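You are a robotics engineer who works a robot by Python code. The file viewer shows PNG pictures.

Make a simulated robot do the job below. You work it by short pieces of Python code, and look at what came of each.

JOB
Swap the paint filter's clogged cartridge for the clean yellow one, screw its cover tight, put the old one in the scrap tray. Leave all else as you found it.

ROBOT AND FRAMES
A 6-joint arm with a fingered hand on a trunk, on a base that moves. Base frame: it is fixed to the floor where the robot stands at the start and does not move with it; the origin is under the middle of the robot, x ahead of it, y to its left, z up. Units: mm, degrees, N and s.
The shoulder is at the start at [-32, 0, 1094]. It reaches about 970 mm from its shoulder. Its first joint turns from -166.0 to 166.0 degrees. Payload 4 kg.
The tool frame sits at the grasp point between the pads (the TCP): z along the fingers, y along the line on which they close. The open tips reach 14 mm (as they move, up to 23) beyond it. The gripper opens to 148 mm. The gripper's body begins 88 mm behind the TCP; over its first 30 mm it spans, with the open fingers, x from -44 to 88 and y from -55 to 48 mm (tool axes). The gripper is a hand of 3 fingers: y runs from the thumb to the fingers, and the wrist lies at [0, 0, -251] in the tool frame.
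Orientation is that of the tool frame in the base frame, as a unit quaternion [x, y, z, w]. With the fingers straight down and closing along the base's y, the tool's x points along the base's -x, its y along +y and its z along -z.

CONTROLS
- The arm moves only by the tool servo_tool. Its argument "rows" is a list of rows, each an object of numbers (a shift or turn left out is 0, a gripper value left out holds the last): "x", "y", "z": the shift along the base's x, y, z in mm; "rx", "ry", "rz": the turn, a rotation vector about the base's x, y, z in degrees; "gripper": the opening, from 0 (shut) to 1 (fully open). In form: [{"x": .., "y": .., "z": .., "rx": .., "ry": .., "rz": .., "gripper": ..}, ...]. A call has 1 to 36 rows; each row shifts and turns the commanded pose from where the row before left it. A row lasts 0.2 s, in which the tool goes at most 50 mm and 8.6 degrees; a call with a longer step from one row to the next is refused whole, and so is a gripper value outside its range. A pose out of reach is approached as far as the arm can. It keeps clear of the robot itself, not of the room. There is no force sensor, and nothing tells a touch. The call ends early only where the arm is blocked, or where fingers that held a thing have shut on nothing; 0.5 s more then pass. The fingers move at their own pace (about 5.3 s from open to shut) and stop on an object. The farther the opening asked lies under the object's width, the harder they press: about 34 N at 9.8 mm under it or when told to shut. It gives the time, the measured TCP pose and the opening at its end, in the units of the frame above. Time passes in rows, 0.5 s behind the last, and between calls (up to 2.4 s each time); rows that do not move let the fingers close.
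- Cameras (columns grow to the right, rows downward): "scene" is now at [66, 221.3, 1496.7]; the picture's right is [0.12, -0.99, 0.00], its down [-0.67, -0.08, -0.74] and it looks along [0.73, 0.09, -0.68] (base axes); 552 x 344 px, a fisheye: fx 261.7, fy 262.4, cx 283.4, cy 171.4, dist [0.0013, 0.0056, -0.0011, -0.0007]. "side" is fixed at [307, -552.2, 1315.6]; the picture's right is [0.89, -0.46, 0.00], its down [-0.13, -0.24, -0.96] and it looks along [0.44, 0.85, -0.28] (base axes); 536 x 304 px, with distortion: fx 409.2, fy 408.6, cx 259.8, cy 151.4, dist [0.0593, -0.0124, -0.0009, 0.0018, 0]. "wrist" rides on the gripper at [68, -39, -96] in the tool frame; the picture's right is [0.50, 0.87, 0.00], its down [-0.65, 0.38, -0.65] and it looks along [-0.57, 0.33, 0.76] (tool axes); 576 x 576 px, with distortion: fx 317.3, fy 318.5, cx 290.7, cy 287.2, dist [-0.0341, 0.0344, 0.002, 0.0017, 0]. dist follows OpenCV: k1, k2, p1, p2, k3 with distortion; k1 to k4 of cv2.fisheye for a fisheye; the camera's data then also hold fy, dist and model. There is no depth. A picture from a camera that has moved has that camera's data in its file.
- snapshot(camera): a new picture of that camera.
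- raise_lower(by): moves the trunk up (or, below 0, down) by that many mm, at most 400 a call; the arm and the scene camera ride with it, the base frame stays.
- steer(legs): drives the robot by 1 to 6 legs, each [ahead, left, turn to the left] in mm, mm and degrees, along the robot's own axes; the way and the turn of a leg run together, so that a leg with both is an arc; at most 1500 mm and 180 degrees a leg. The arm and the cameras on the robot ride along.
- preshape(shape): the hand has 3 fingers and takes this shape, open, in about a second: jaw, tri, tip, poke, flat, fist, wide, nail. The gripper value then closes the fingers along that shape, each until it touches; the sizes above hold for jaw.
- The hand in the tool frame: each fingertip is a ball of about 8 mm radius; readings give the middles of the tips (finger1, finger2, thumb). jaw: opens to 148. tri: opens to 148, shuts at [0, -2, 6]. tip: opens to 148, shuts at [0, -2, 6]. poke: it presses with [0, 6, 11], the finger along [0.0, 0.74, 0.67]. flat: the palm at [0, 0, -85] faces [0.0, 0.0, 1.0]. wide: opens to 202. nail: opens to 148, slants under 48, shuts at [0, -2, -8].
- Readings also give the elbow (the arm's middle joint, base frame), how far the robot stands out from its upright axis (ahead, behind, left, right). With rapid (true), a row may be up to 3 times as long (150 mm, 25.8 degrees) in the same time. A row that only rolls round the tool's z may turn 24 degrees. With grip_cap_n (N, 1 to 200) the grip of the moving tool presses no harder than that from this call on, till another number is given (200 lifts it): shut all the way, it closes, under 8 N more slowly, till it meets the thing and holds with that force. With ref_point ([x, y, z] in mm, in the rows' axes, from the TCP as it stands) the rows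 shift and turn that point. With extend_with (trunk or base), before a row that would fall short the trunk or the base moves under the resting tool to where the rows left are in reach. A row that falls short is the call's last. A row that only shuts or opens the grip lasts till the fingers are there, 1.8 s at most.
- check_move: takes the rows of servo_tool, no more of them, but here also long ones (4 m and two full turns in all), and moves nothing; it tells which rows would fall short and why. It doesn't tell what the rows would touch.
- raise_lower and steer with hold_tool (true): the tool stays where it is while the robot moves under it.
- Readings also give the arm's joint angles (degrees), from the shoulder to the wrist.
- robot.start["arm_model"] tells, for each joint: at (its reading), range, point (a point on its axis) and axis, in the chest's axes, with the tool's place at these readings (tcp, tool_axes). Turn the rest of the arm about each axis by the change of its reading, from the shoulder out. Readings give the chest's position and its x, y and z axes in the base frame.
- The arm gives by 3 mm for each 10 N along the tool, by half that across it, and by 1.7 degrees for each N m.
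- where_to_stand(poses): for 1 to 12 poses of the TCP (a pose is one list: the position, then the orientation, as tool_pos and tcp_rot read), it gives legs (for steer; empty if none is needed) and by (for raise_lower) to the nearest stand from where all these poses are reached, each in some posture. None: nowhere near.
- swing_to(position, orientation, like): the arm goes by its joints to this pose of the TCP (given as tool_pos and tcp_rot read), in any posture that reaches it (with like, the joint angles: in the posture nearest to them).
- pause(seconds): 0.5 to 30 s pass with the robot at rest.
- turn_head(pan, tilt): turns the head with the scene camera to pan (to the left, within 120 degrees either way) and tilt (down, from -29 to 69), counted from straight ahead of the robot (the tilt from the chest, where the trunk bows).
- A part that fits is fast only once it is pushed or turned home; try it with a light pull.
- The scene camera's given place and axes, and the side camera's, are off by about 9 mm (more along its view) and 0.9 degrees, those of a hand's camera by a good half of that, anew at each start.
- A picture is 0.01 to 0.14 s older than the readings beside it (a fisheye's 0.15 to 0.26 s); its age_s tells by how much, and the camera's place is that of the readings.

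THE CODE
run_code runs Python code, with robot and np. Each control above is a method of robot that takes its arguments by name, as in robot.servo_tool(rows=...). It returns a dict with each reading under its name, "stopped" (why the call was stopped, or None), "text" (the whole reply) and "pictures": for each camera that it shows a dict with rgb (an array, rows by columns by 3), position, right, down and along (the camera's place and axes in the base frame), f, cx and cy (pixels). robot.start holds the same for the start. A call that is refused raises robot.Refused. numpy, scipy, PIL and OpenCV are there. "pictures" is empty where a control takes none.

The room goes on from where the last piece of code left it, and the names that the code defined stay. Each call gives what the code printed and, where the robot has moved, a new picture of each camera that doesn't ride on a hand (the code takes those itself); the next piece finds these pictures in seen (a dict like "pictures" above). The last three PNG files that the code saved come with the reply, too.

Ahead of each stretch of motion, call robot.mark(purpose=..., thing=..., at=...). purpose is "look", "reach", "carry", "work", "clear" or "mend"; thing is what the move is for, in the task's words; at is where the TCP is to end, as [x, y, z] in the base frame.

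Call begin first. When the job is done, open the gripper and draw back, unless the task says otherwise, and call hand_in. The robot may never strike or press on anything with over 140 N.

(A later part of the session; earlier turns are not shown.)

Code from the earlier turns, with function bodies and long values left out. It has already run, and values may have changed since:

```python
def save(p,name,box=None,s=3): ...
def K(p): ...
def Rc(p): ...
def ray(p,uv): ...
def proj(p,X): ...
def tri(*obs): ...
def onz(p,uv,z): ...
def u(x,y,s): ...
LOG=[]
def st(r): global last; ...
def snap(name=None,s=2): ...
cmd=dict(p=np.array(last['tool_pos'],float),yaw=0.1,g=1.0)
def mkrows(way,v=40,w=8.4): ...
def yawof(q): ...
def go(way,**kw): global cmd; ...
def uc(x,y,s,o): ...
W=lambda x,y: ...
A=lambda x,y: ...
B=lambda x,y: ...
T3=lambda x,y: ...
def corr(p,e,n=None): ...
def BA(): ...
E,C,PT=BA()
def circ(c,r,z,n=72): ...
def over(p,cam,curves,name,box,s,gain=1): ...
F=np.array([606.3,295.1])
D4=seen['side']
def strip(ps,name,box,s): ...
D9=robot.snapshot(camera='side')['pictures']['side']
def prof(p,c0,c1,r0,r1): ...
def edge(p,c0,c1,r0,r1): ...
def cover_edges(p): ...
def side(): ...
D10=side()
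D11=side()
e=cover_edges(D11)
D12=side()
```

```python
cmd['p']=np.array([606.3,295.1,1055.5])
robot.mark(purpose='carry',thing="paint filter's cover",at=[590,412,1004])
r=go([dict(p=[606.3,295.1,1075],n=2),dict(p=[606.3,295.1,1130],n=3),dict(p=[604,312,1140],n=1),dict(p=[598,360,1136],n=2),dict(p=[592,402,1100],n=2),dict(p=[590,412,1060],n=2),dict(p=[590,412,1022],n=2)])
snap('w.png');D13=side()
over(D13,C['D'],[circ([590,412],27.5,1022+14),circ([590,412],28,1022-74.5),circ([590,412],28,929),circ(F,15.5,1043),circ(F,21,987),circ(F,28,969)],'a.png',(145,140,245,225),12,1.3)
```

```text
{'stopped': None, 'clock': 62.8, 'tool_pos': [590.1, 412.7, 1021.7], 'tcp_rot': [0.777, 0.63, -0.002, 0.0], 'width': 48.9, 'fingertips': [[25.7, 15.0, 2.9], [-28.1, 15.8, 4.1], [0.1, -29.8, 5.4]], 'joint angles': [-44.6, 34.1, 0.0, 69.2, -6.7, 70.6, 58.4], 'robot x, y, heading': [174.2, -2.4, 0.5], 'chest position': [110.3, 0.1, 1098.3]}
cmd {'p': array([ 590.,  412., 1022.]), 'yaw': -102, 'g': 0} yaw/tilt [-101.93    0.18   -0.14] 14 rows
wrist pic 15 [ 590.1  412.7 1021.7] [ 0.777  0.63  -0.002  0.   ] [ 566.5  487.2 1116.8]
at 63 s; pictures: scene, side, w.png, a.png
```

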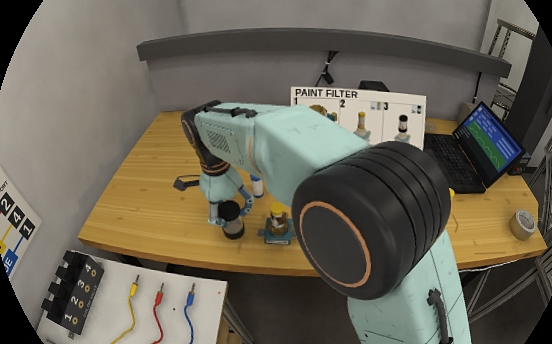

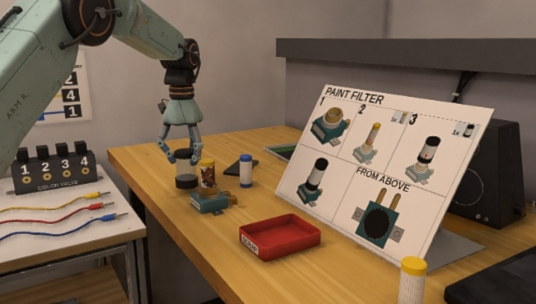

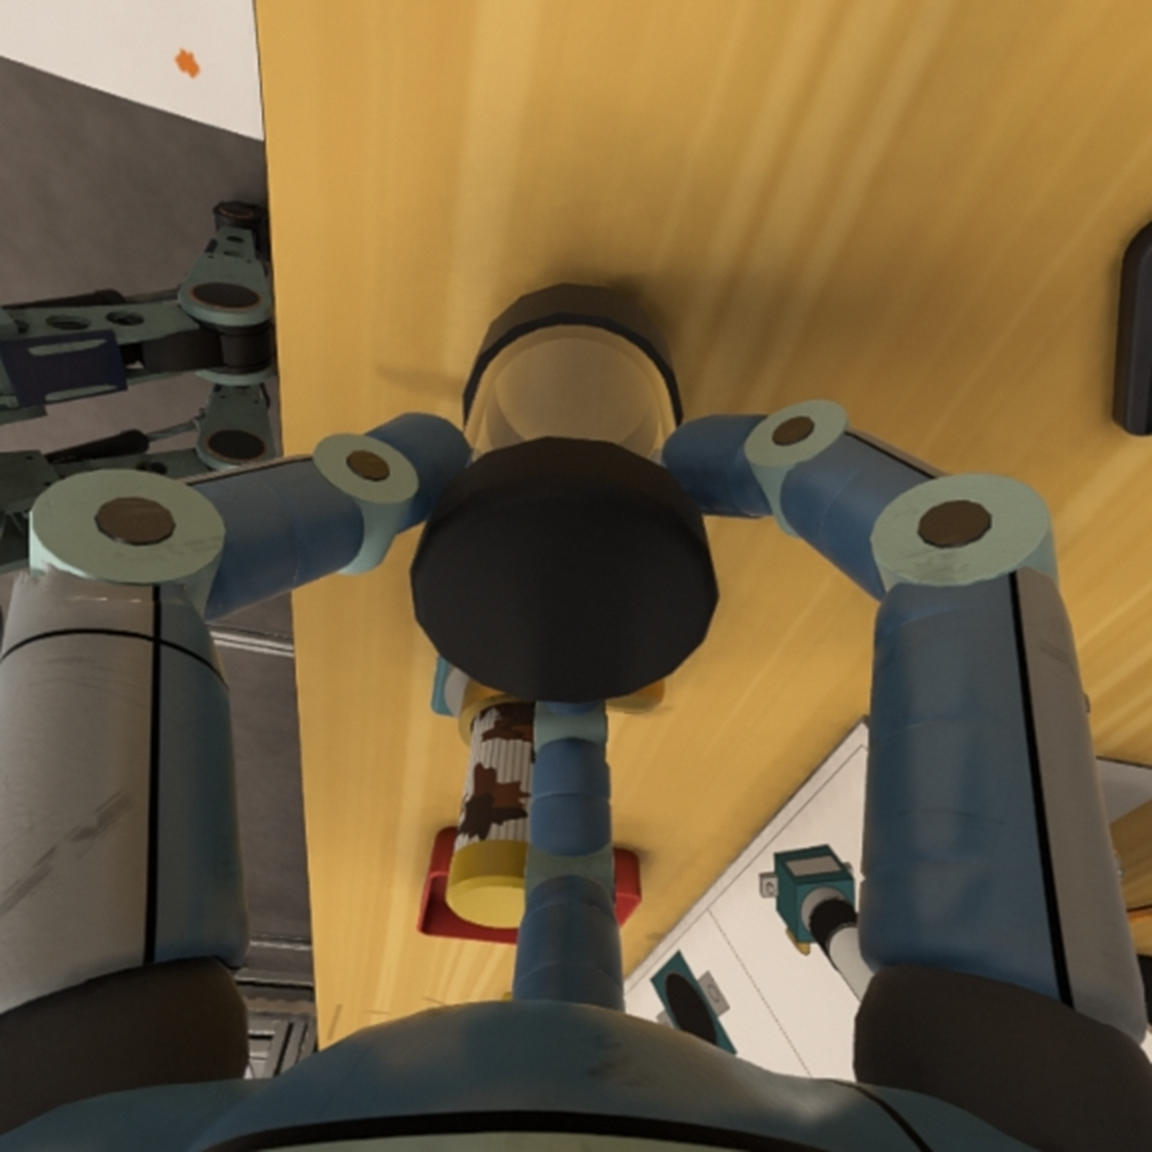

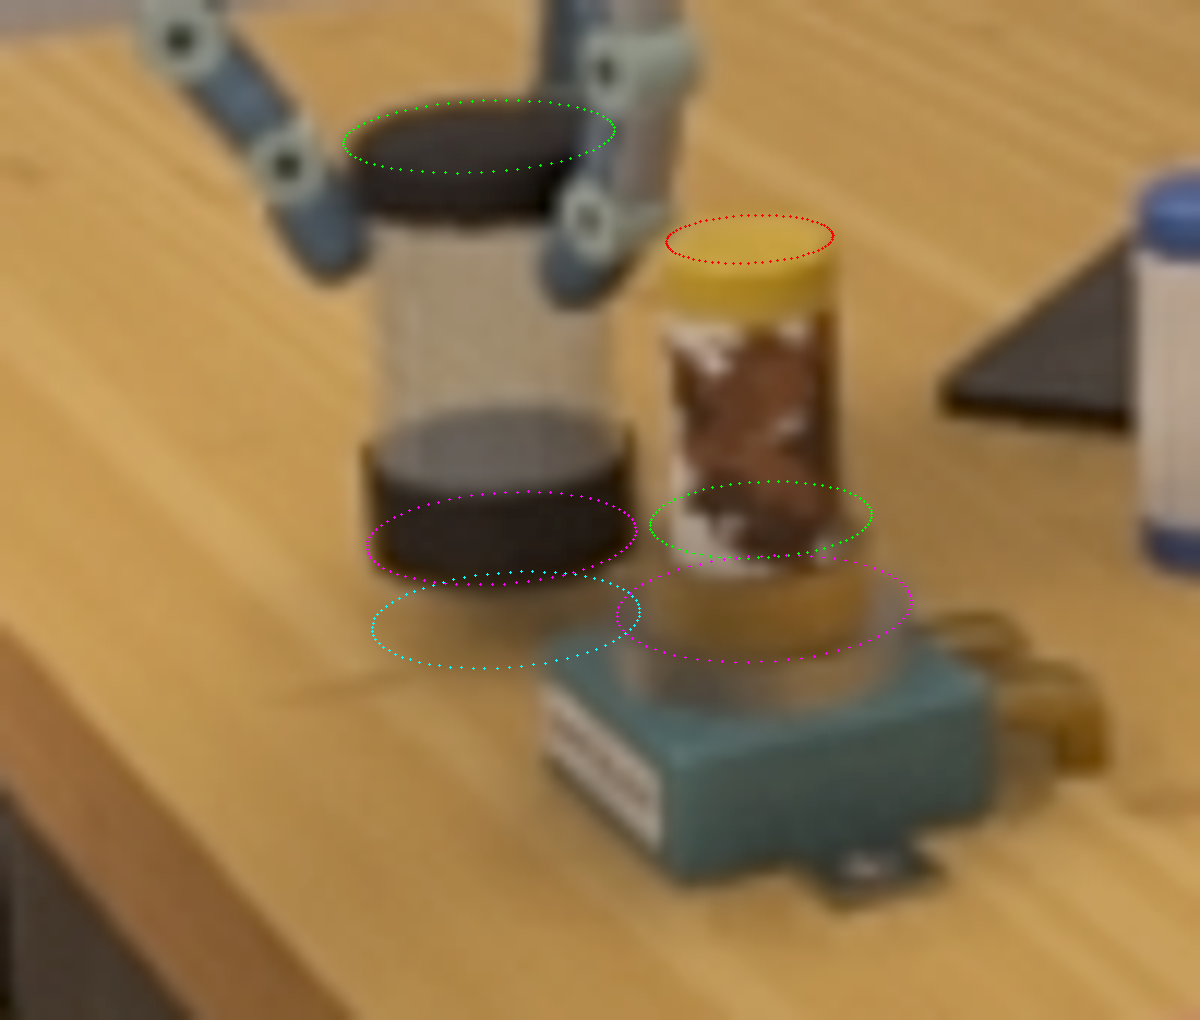

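```python
r=go([dict(p=[590,412,1009],n=1),dict(p=[590,412,1003.8],n=2),dict(g=.52)])
snap()
robot.mark(purpose='reach',thing="clogged cartridge",at=[606,295,1034])
r=go([dict(p=[590,412,1042],n=2),dict(p=[593,390,1070],n=1),dict(p=[601,335,1082],n=2),dict(p=[606.3,295.1,1072],n=2,g=.42)])
snap('w.png');D14=side()
strip([D13,D14],'a.png',(150,120,240,220),8)
```

```text
{'stopped': None, 'clock': 64.5, 'tool_pos': [591.3, 412.2, 1004.3], 'tcp_rot': [0.777, 0.63, -0.001, 0.0], 'width': 77.2, 'fingertips': [[40.7, 23.2, 5.2], [-40.0, 23.9, 5.5], [-0.6, -46.3, 6.6]], 'joint angles': [-44.4, 34.9, 0.0, 70.7, -6.7, 68.2, 58.5], 'robot x, y, heading': [174.2, -2.4, 0.5], 'chest position': [110.2, -0.1, 1098.3]}
cmd {'p': array([ 590. ,  412. , 1003.8]), 'yaw': -102, 'g': 0.52} yaw/tilt [-101.93    0.09   -0.07] 4 rows
wrist pic 16 [ 591.3  412.2 1004.3] [ 0.777  0.63  -0.001  0.   ] [ 564.3  486.6 1098.2]
{'stopped': None, 'clock': 66.4, 'tool_pos': [606.5, 296.2, 1072.3], 'tcp_rot': [0.776, 0.631, 0.0, 0.0], 'width': 56.7, 'fingertips': [[27.7, 17.0, 4.5], [-28.0, 15.9, 3.3], [0.3, -33.8, 5.0]], 'joint angles': [-34.7, 21.4, 0.0, 80.8, -5.3, 70.5, 48.0], 'robot x, y, heading': [174.2, -2.4, 0.5], 'chest position': [110.0, -0.1, 1098.3]}
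cmd {'p': array([ 606.3,  295.1, 1072. ]), 'yaw': -102, 'g': 0.42} yaw/tilt [-101.77    0.     -0.  ] 7 rows
wrist pic 17 [ 606.5  296.2 1072.3] [0.776 0.631 0.    0.   ] [ 582.6  369.1 1167.1]
at 66 s; pictures: scene, side, w.png, a.png
```

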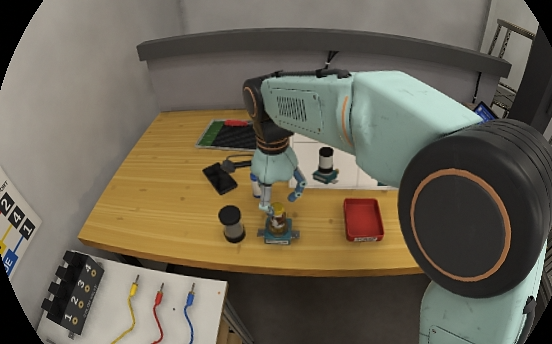

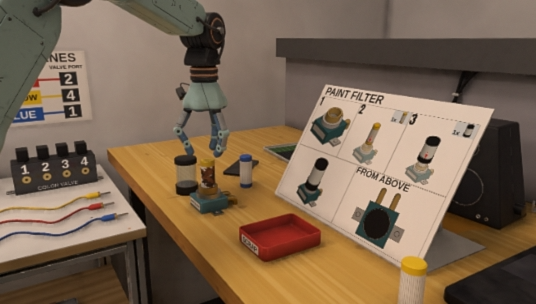

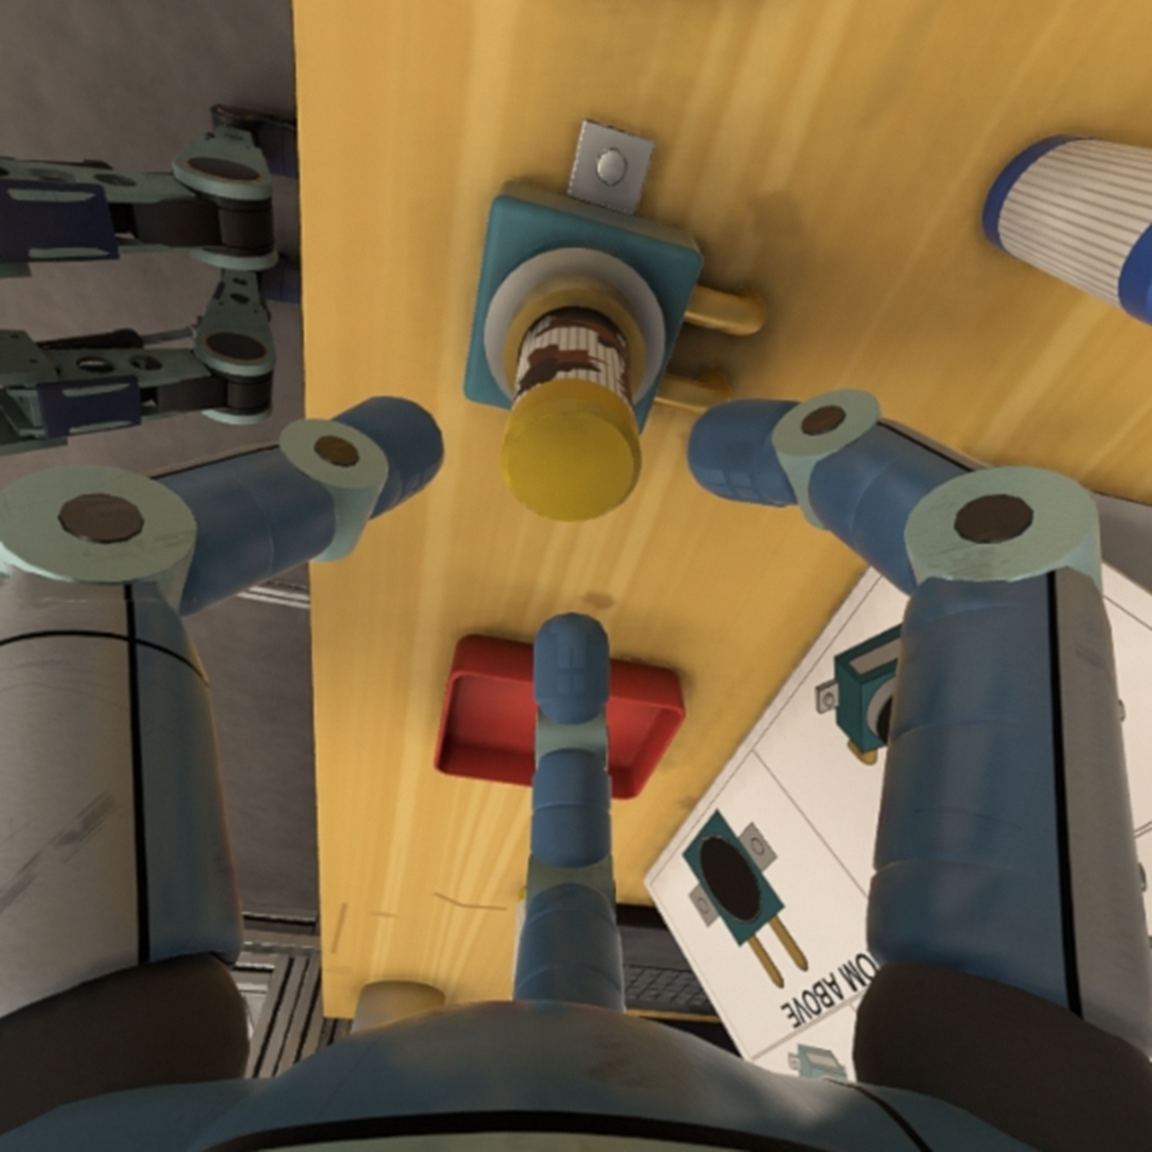

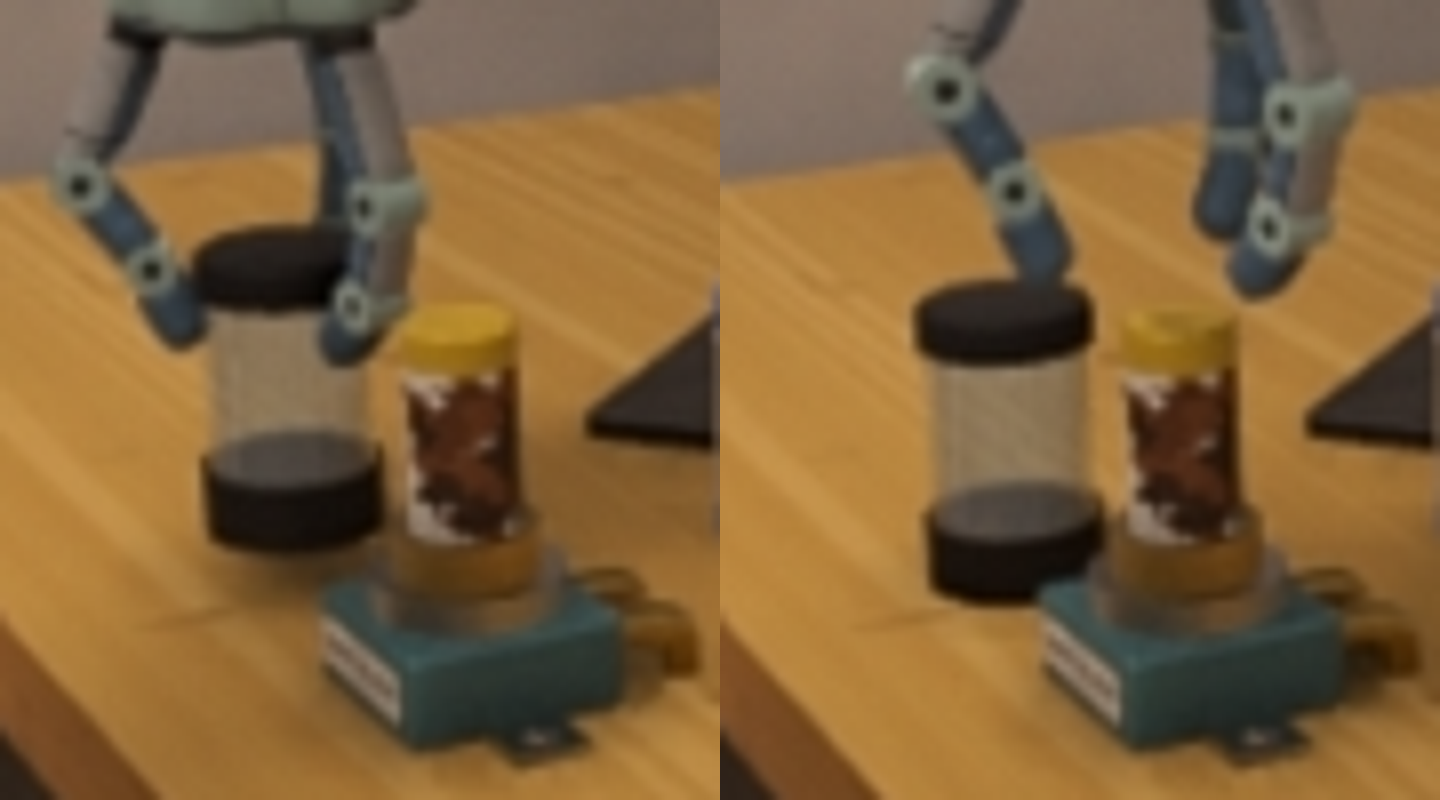

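```python
S14=seen['scene']
r=go([dict(p=[606.3,295.1,1032],n=3,g=.32),dict(g=0)],grip_cap_n=30)
wref=snap('w1.png');D15=side()
robot.mark(purpose='work',thing="clogged cartridge",at=[606,295,1072])
r=go([dict(p=[606.3,295.1,1044],n=3)])
snap()
if r['tool_pos'][2]>1040:
    r=go([dict(p=[606.3,295.1,1072],n=2)])
snap('w.png');D16=side()
strip([D15,D16],'a.png',(160,120,250,220),8)
```

```text
{'stopped': None, 'clock': 68.6, 'tool_pos': [607.1, 295.5, 1032.0], 'tcp_rot': [0.777, 0.63, -0.001, -0.001], 'width': 29.1, 'fingertips': [[18.1, 11.3, 4.9], [-18.1, 10.0, 4.7], [0.3, -21.4, 5.1]], 'joint angles': [-34.3, 23.2, 0.0, 84.7, -5.6, 64.9, 48.4], 'robot x, y, heading': [174.2, -2.4, 0.5], 'chest position': [110.2, -0.1, 1098.3]}
cmd {'p': array([ 606.3,  295.1, 1032. ]), 'yaw': -102, 'g': 0} yaw/tilt [-101.93    0.16    0.02] 4 rows
wrist pic 18 [ 607.1  295.5 1032. ] [ 0.777  0.63  -0.001 -0.001] [ 581.2  370.  1126.2]
{'stopped': None, 'clock': 69.6, 'tool_pos': [608.1, 295.2, 1043.7], 'tcp_rot': [0.777, 0.63, -0.001, -0.001], 'width': 29.1, 'fingertips': [[18.1, 11.3, 4.9], [-17.4, 9.4, 5.1], [0.3, -21.4, 5.1]], 'joint angles': [-34.4, 22.5, 0.0, 83.7, -5.5, 66.5, 48.3], 'robot x, y, heading': [174.2, -2.4, 0.5], 'chest position': [110.1, -0.1, 1098.3]}
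cmd {'p': array([ 606.3,  295.1, 1044. ]), 'yaw': -102, 'g': 0} yaw/tilt [-101.93    0.16    0.02] 3 rows
wrist pic 19 [ 608.1  295.2 1043.7] [ 0.777  0.63  -0.001 -0.001] [ 582.7  370.6 1139.6]
{'stopped': None, 'clock': 70.5, 'tool_pos': [607.6, 295.9, 1072.2], 'tcp_rot': [0.777, 0.63, -0.001, -0.001], 'width': 29.1, 'fingertips': [[18.1, 11.3, 4.9], [-17.4, 9.4, 5.1], [0.3, -21.4, 5.1]], 'joint angles': [-34.7, 21.4, 0.0, 80.8, -5.4, 70.6, 48.2], 'robot x, y, heading': [174.2, -2.4, 0.5], 'chest position': [110.1, 0.0, 1098.3]}
cmd {'p': array([ 606.3,  295.1, 1072. ]), 'yaw': -102, 'g': 0} yaw/tilt [-101.93    0.16    0.02] 2 rows
wrist pic 20 [ 607.6  295.9 1072.2] [ 0.777  0.63  -0.001 -0.001] [ 583.1  369.5 1167.5]
at 70 s; pictures: scene, side, w1.png, w.png, a.png
```

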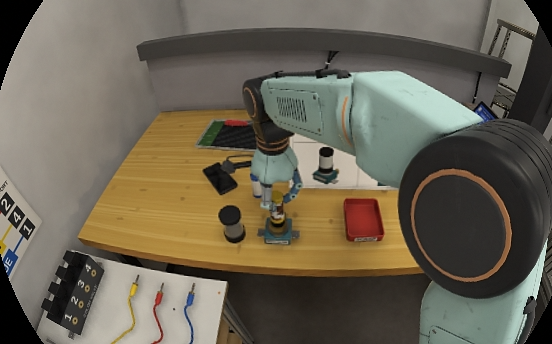

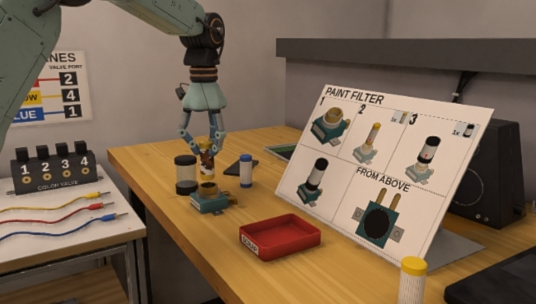

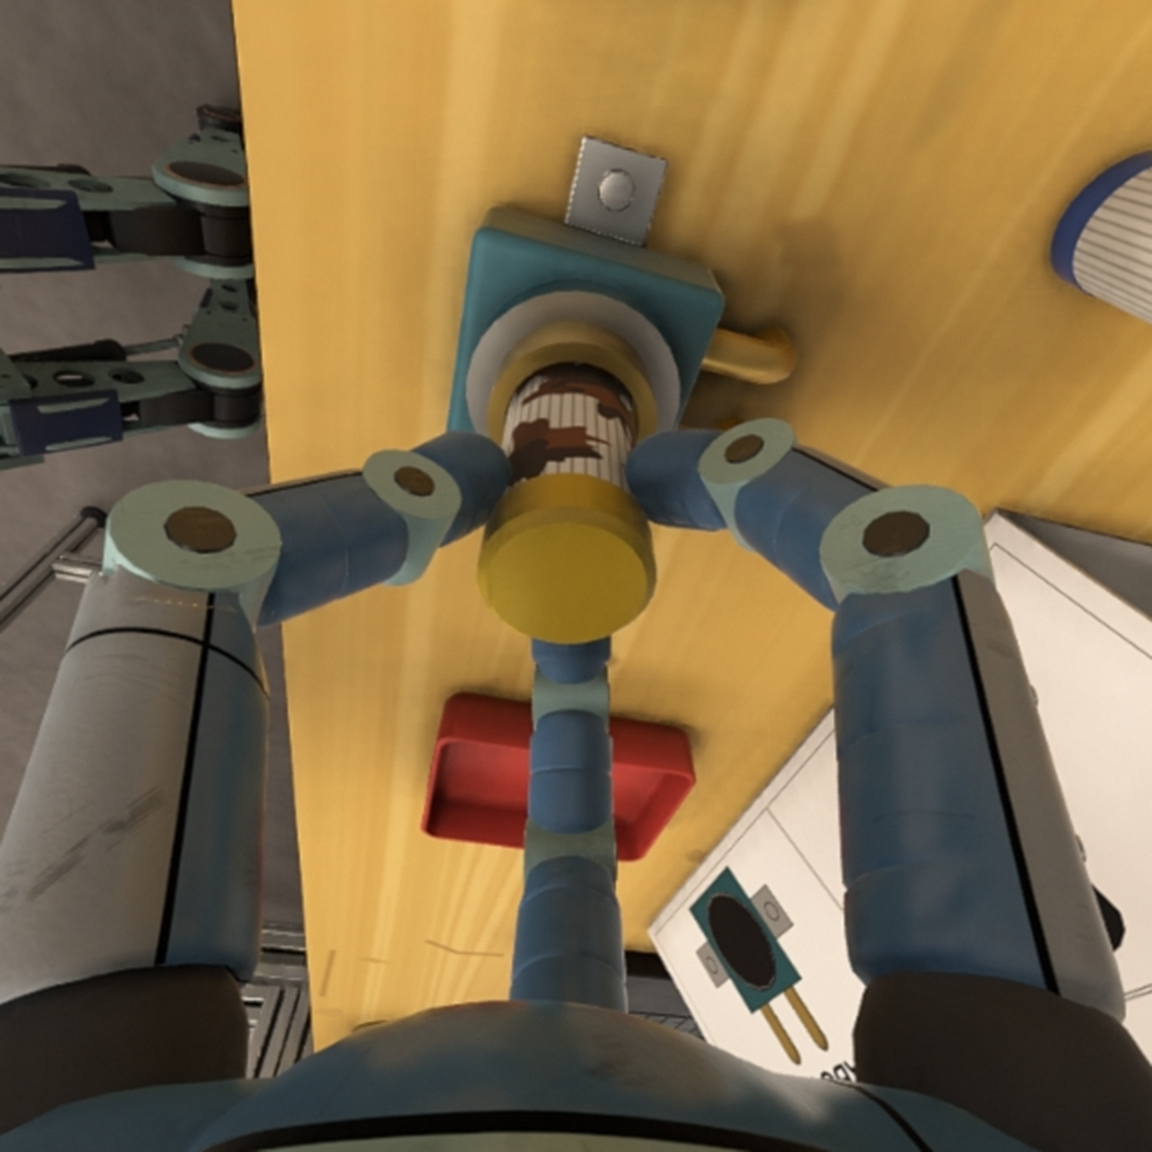

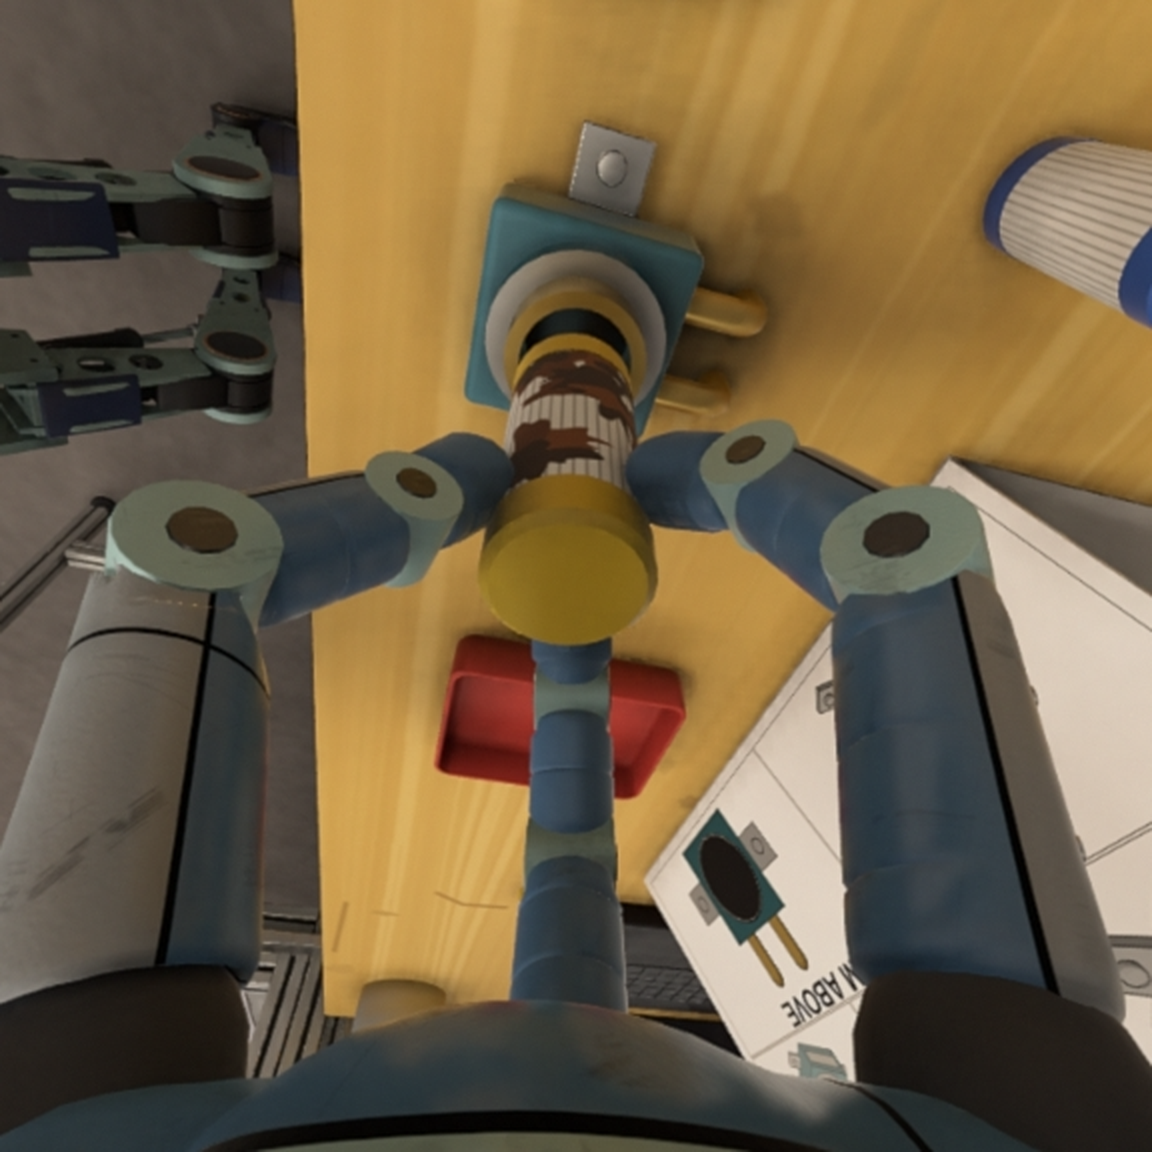

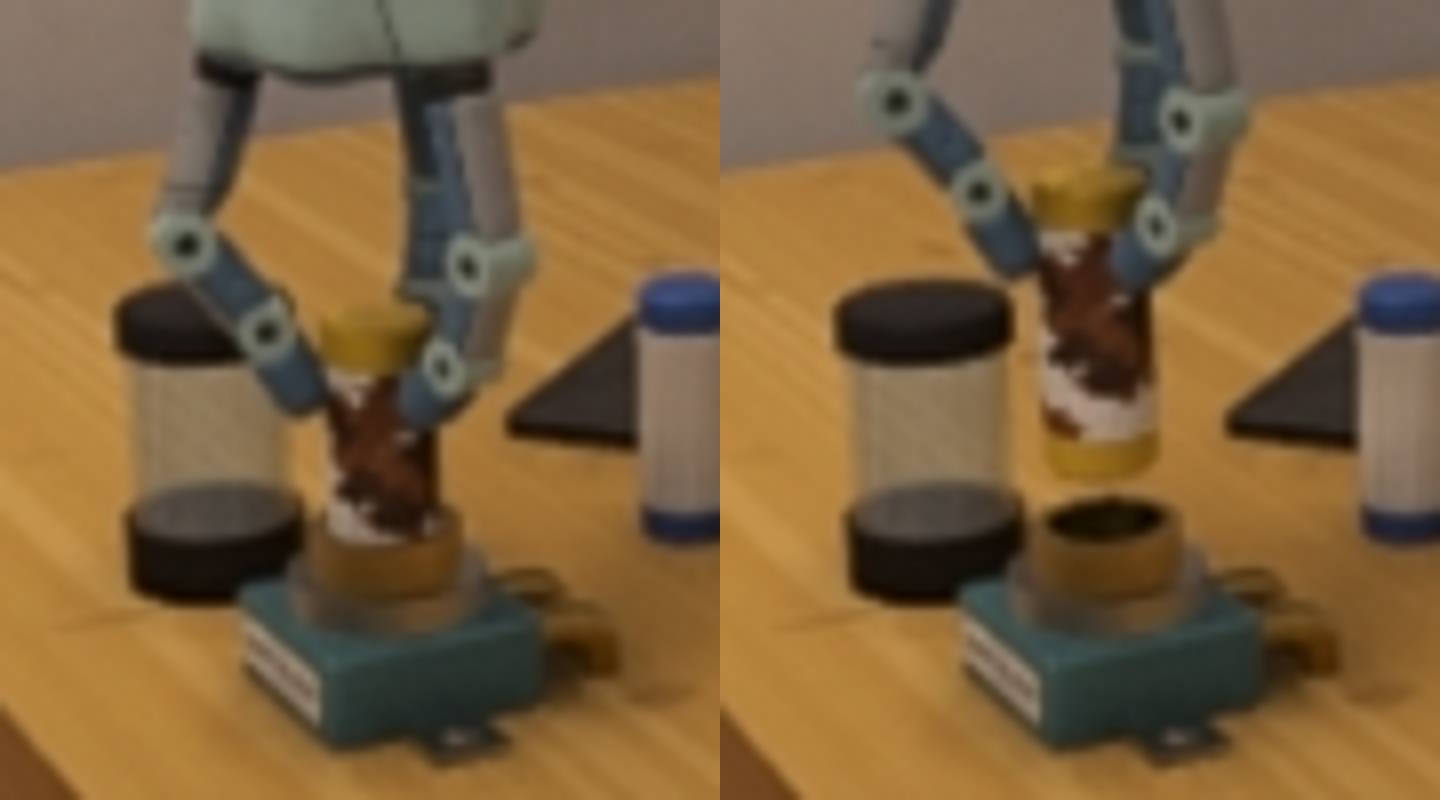

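```python
CW=lambda i:corr(LOG[i],E['w'])
over(D16,C['D'],[circ(F,16,1082),circ(F,16,1000),circ(F,21,984),circ([739,375],16,1012),circ([739,375],16,930),circ([590.5,412.3],28,930),circ([590.5,412.3],27.5,1017)],'a.png',(165,130,265,215),12,1.3)
cs=[tri((C['w1'],W(*a)),(C['w2'],W(*b))) for a,b in [((447,222),(546,560)),((624,304),(553,418)),((531,489),(789,445)),((383,433),(745,576))]]
print(cs);TC=np.mean([c[0] for c in cs],0);print(TC)
save(LOG[2],'b.png',(260,185,410,300),8)
save(LOG[1],'c.png',(180,95,325,255),7)
```

```text
[(array([607.3,  18.4, 958.2]), [1.3, 1.3]), (array([598.3, 111.5, 955.5]), [1.4, 1.4]), (array([721.8, 120. , 959.3]), [0.2, 0.2]), (array([730.2,  27.5, 958.4]), [0.1, 0.1])]
[664.4   69.35 957.85]
at 70 s; pictures: a.png, b.png, c.png
```

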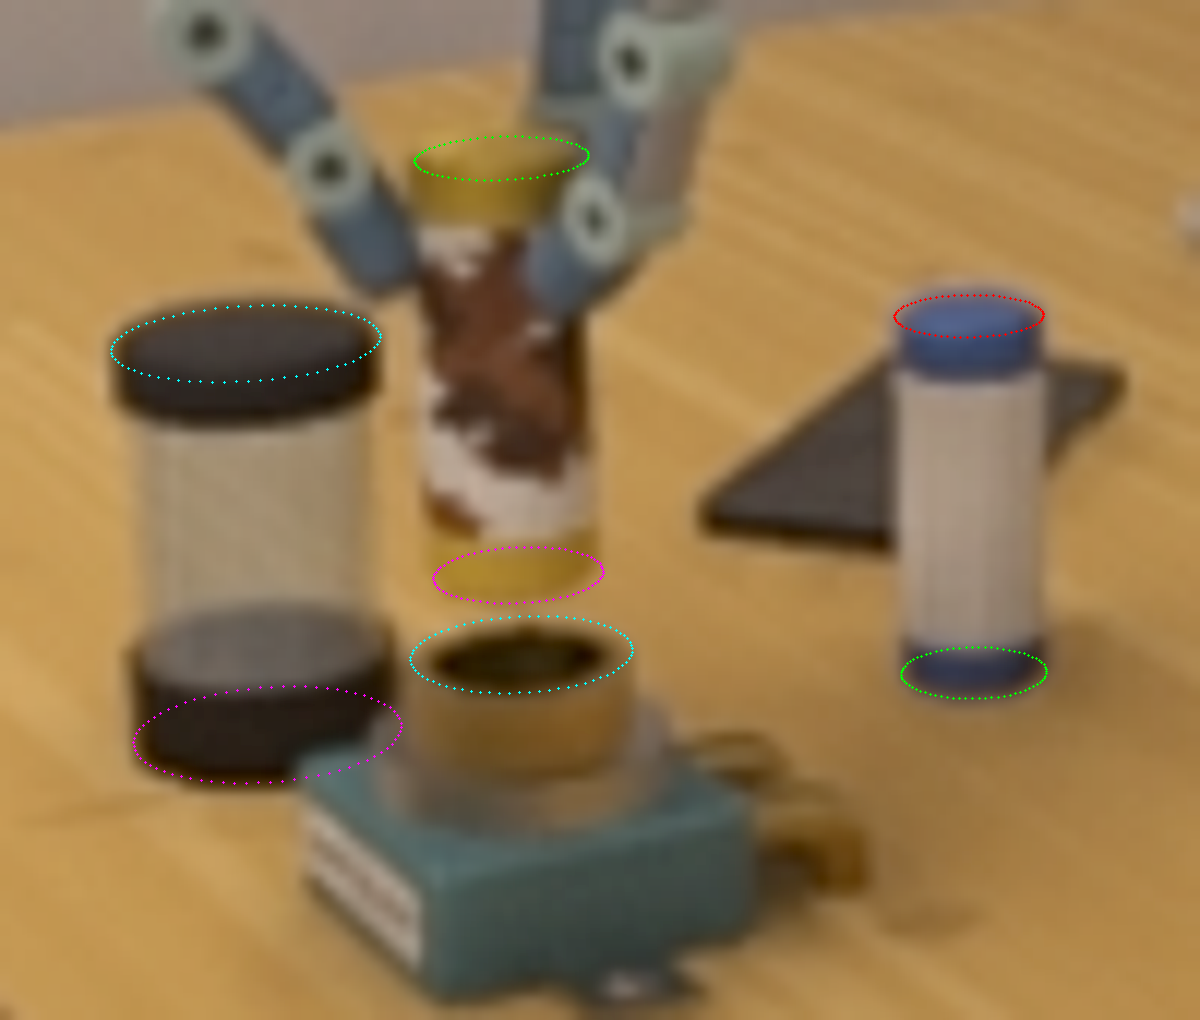

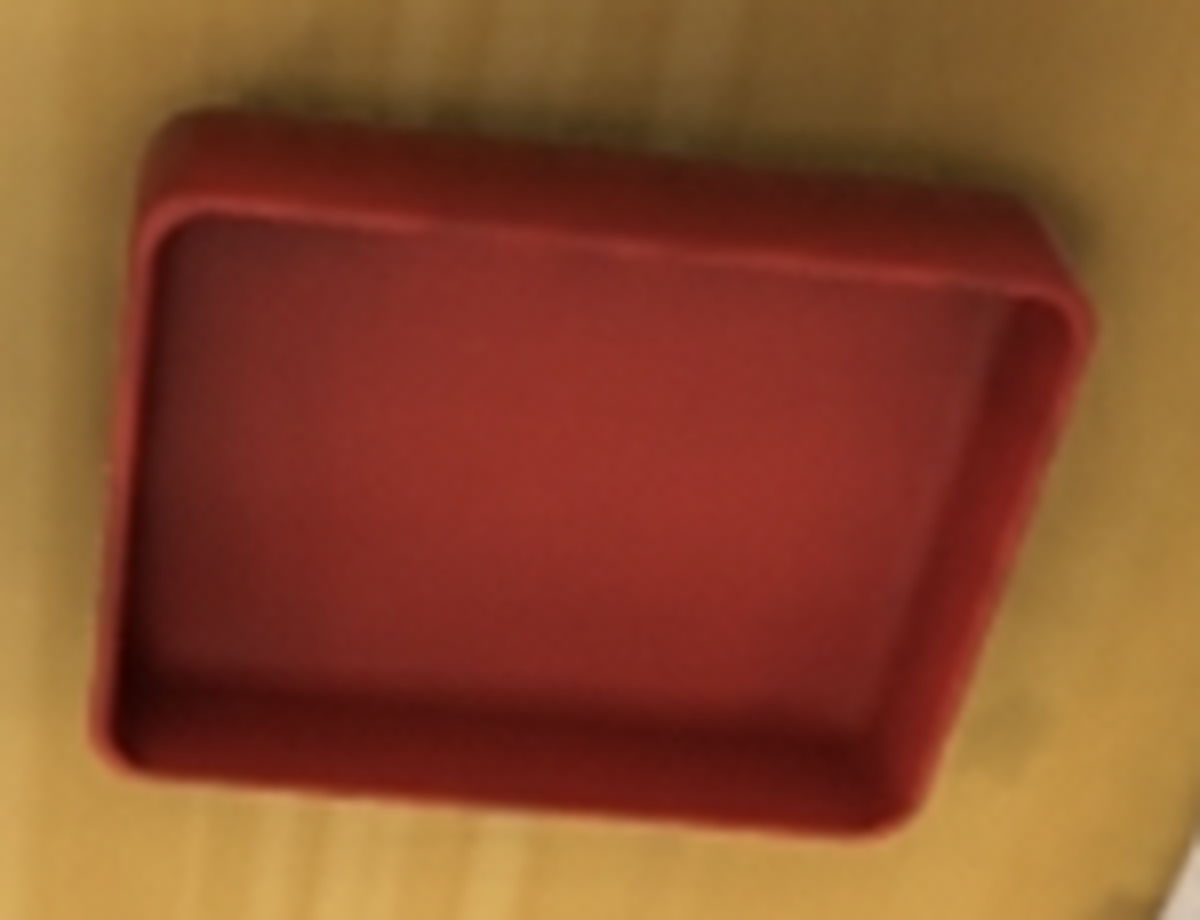

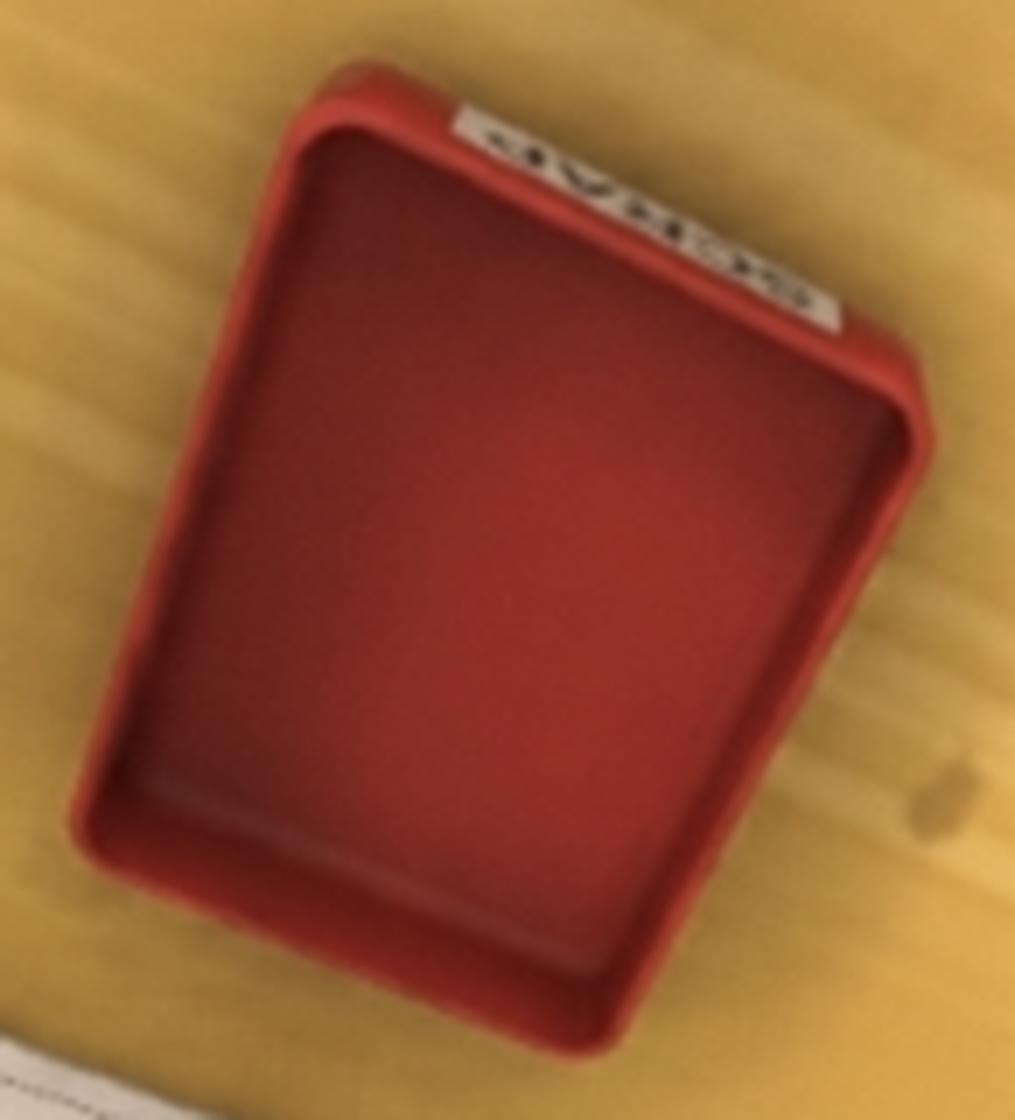

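```python
robot.mark(purpose='carry',thing="clogged cartridge",at=[664,69,1003])
r=go([dict(p=[612,272,1078],n=1),dict(p=[652,112,1070],n=4),dict(p=[661,79,1052],n=1),dict(p=[663,69,1030],n=1),dict(p=[663,69,1010],n=1),dict(p=[663,69,1002.5],n=2)])
snap('w.png');D17=side()
over(D17,C['D'],[circ([664,69.3],16,1002.5+10),circ([664,69.3],16,932)],'a.png',(230,170,330,270),10,1.3)
```

```text
{'stopped': None, 'clock': 72.9, 'tool_pos': [662.4, 69.0, 1003.7], 'tcp_rot': [0.777, 0.63, -0.001, -0.001], 'width': 29.2, 'fingertips': [[18.1, 11.3, 4.9], [-17.4, 9.4, 5.1], [0.3, -21.4, 5.1]], 'joint angles': [-7.9, 19.8, 0.0, 92.9, -1.5, 58.4, 20.6], 'robot x, y, heading': [174.2, -2.4, 0.5], 'chest position': [110.4, -0.6, 1098.6]}
cmd {'p': array([ 663. ,   69. , 1002.5]), 'yaw': -102, 'g': 0} yaw/tilt [-101.93    0.16    0.02] 11 rows
wrist pic 21 [ 662.4   69.  1003.7] [ 0.777  0.63  -0.001 -0.001] [ 639.4  143.6 1099.1]
at 73 s; pictures: scene, side, w.png, a.png
```

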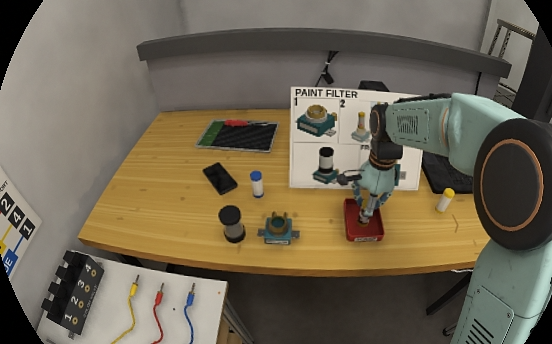

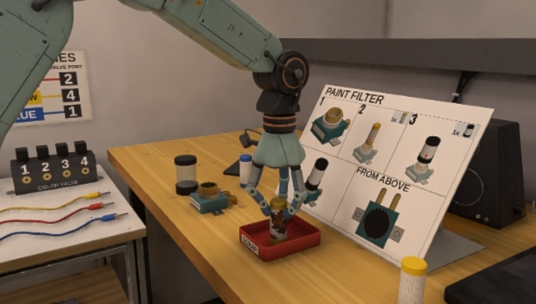

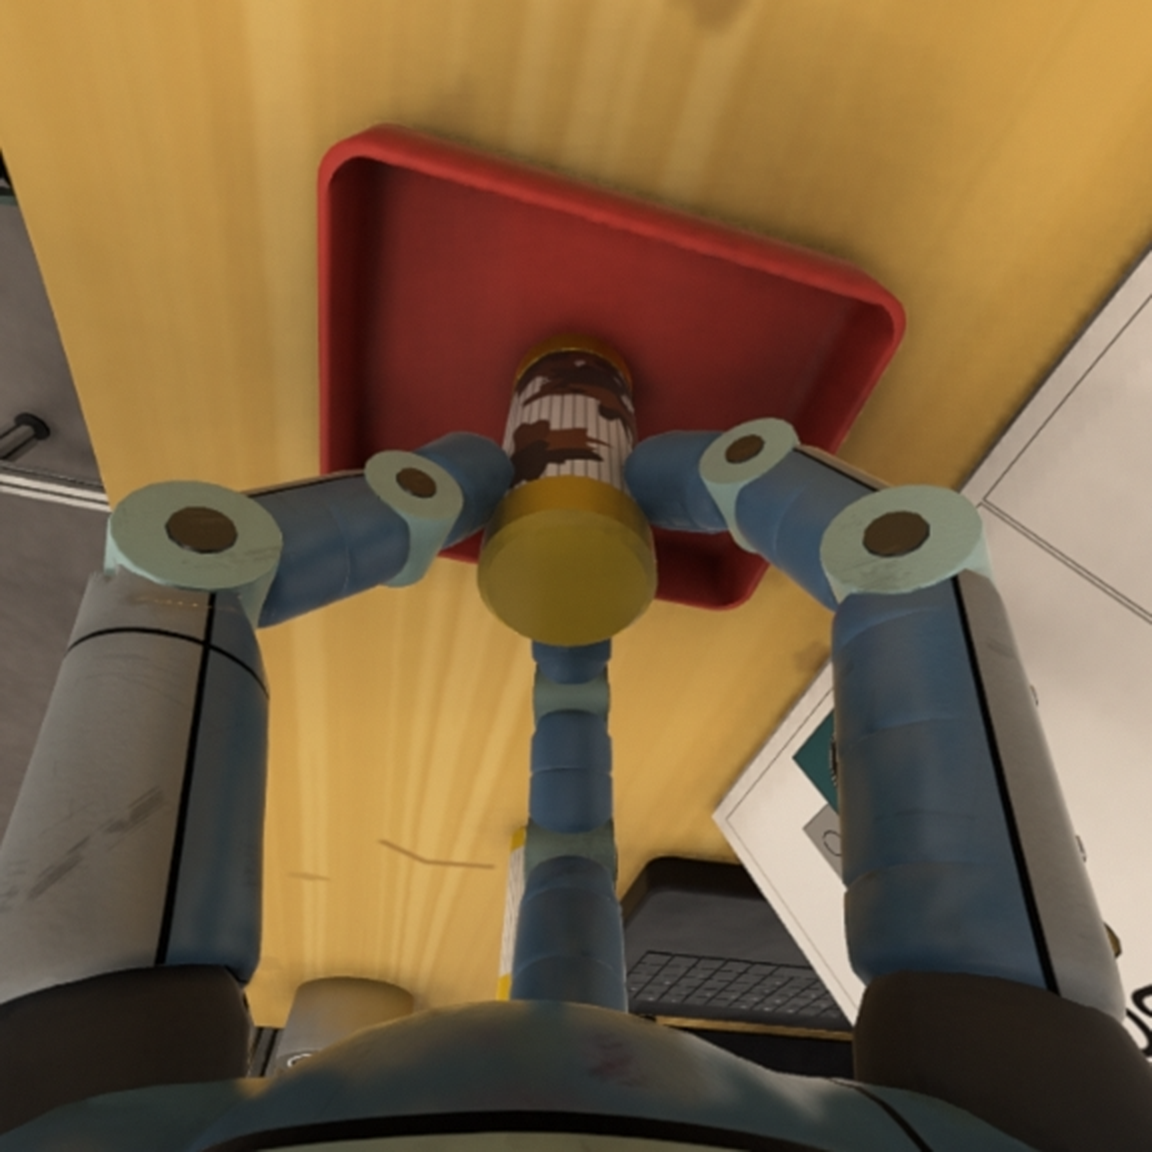

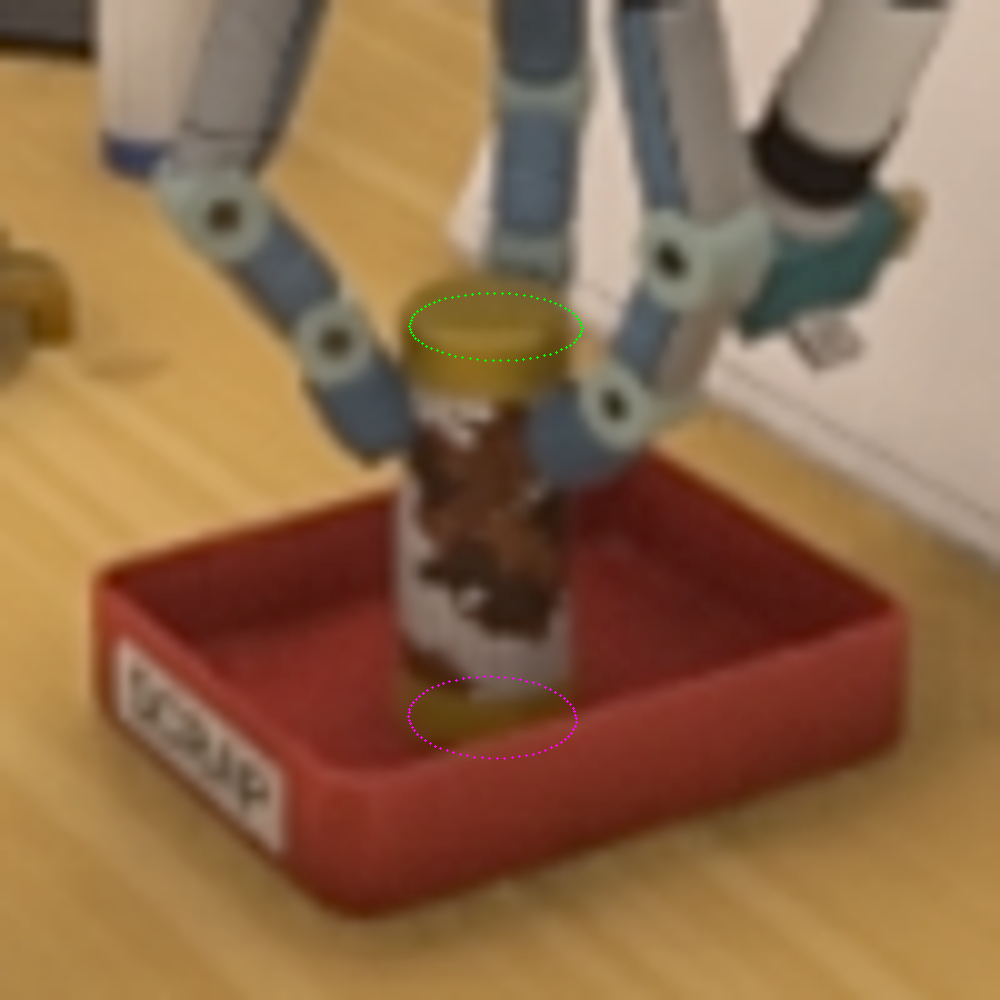

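```python
S17=seen['scene']
robot.mark(purpose='clear',thing="clogged cartridge",at=[663,69,1040])
r=go([dict(g=.42),dict(p=[663,69,1040],n=2)])
robot.mark(purpose='reach',thing="clean yellow cartridge",at=[725,-192,1001])
r=go([dict(p=[668,48,1060],n=1),dict(p=[718,-168,1060],n=5),dict(p=[724,-192.5,1042],n=2)])
snap('w.png');D18=side()
i=len(LOG)-1
over(LOG[i],CW(i),[circ([724.7,-192.4],16,1011),circ([724.7,-192.4],16,929)],'a.png',(220,130,350,290),7)
over(LOG[17],CW(17),[circ(F,16,1042),circ(F,21,984),circ(F,28,969)],'b.png',(220,110,350,270),7)
```

```text
{'stopped': None, 'clock': 74.8, 'tool_pos': [664.4, 67.9, 1039.6], 'tcp_rot': [0.777, 0.63, -0.001, -0.001], 'width': 63.5, 'fingertips': [[33.4, 19.7, 6.3], [-33.7, 18.8, 6.1], [-0.6, -38.9, 6.6]], 'joint angles': [-7.9, 17.7, 0.0, 89.9, -1.4, 63.6, 20.4], 'robot x, y, heading': [174.2, -2.4, 0.5], 'chest position': [110.8, -0.5, 1098.6]}
cmd {'p': array([ 663.,   69., 1040.]), 'yaw': -102, 'g': 0.42} yaw/tilt [-101.93    0.16    0.02] 3 rows
{'stopped': None, 'clock': 77.2, 'tool_pos': [724.4, -192.7, 1042.2], 'tcp_rot': [0.777, 0.63, -0.001, -0.001], 'width': 63.5, 'fingertips': [[33.4, 19.7, 6.3], [-33.7, 18.8, 6.1], [-0.6, -38.9, 6.6]], 'joint angles': [19.5, 32.2, 0.0, 65.6, 3.0, 73.8, -8.2], 'robot x, y, heading': [174.2, -2.4, 0.5], 'chest position': [110.6, -0.3, 1098.6]}
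cmd {'p': array([ 724. , -192.5, 1042. ]), 'yaw': -102, 'g': 0.42} yaw/tilt [-101.93    0.16    0.02] 9 rows
wrist pic 22 [ 724.4 -192.7 1042.2] [ 0.777  0.63  -0.001 -0.001] [ 700.5 -118.1 1138.3]
at 77 s; pictures: scene, side, w.png, a.png, b.png
```

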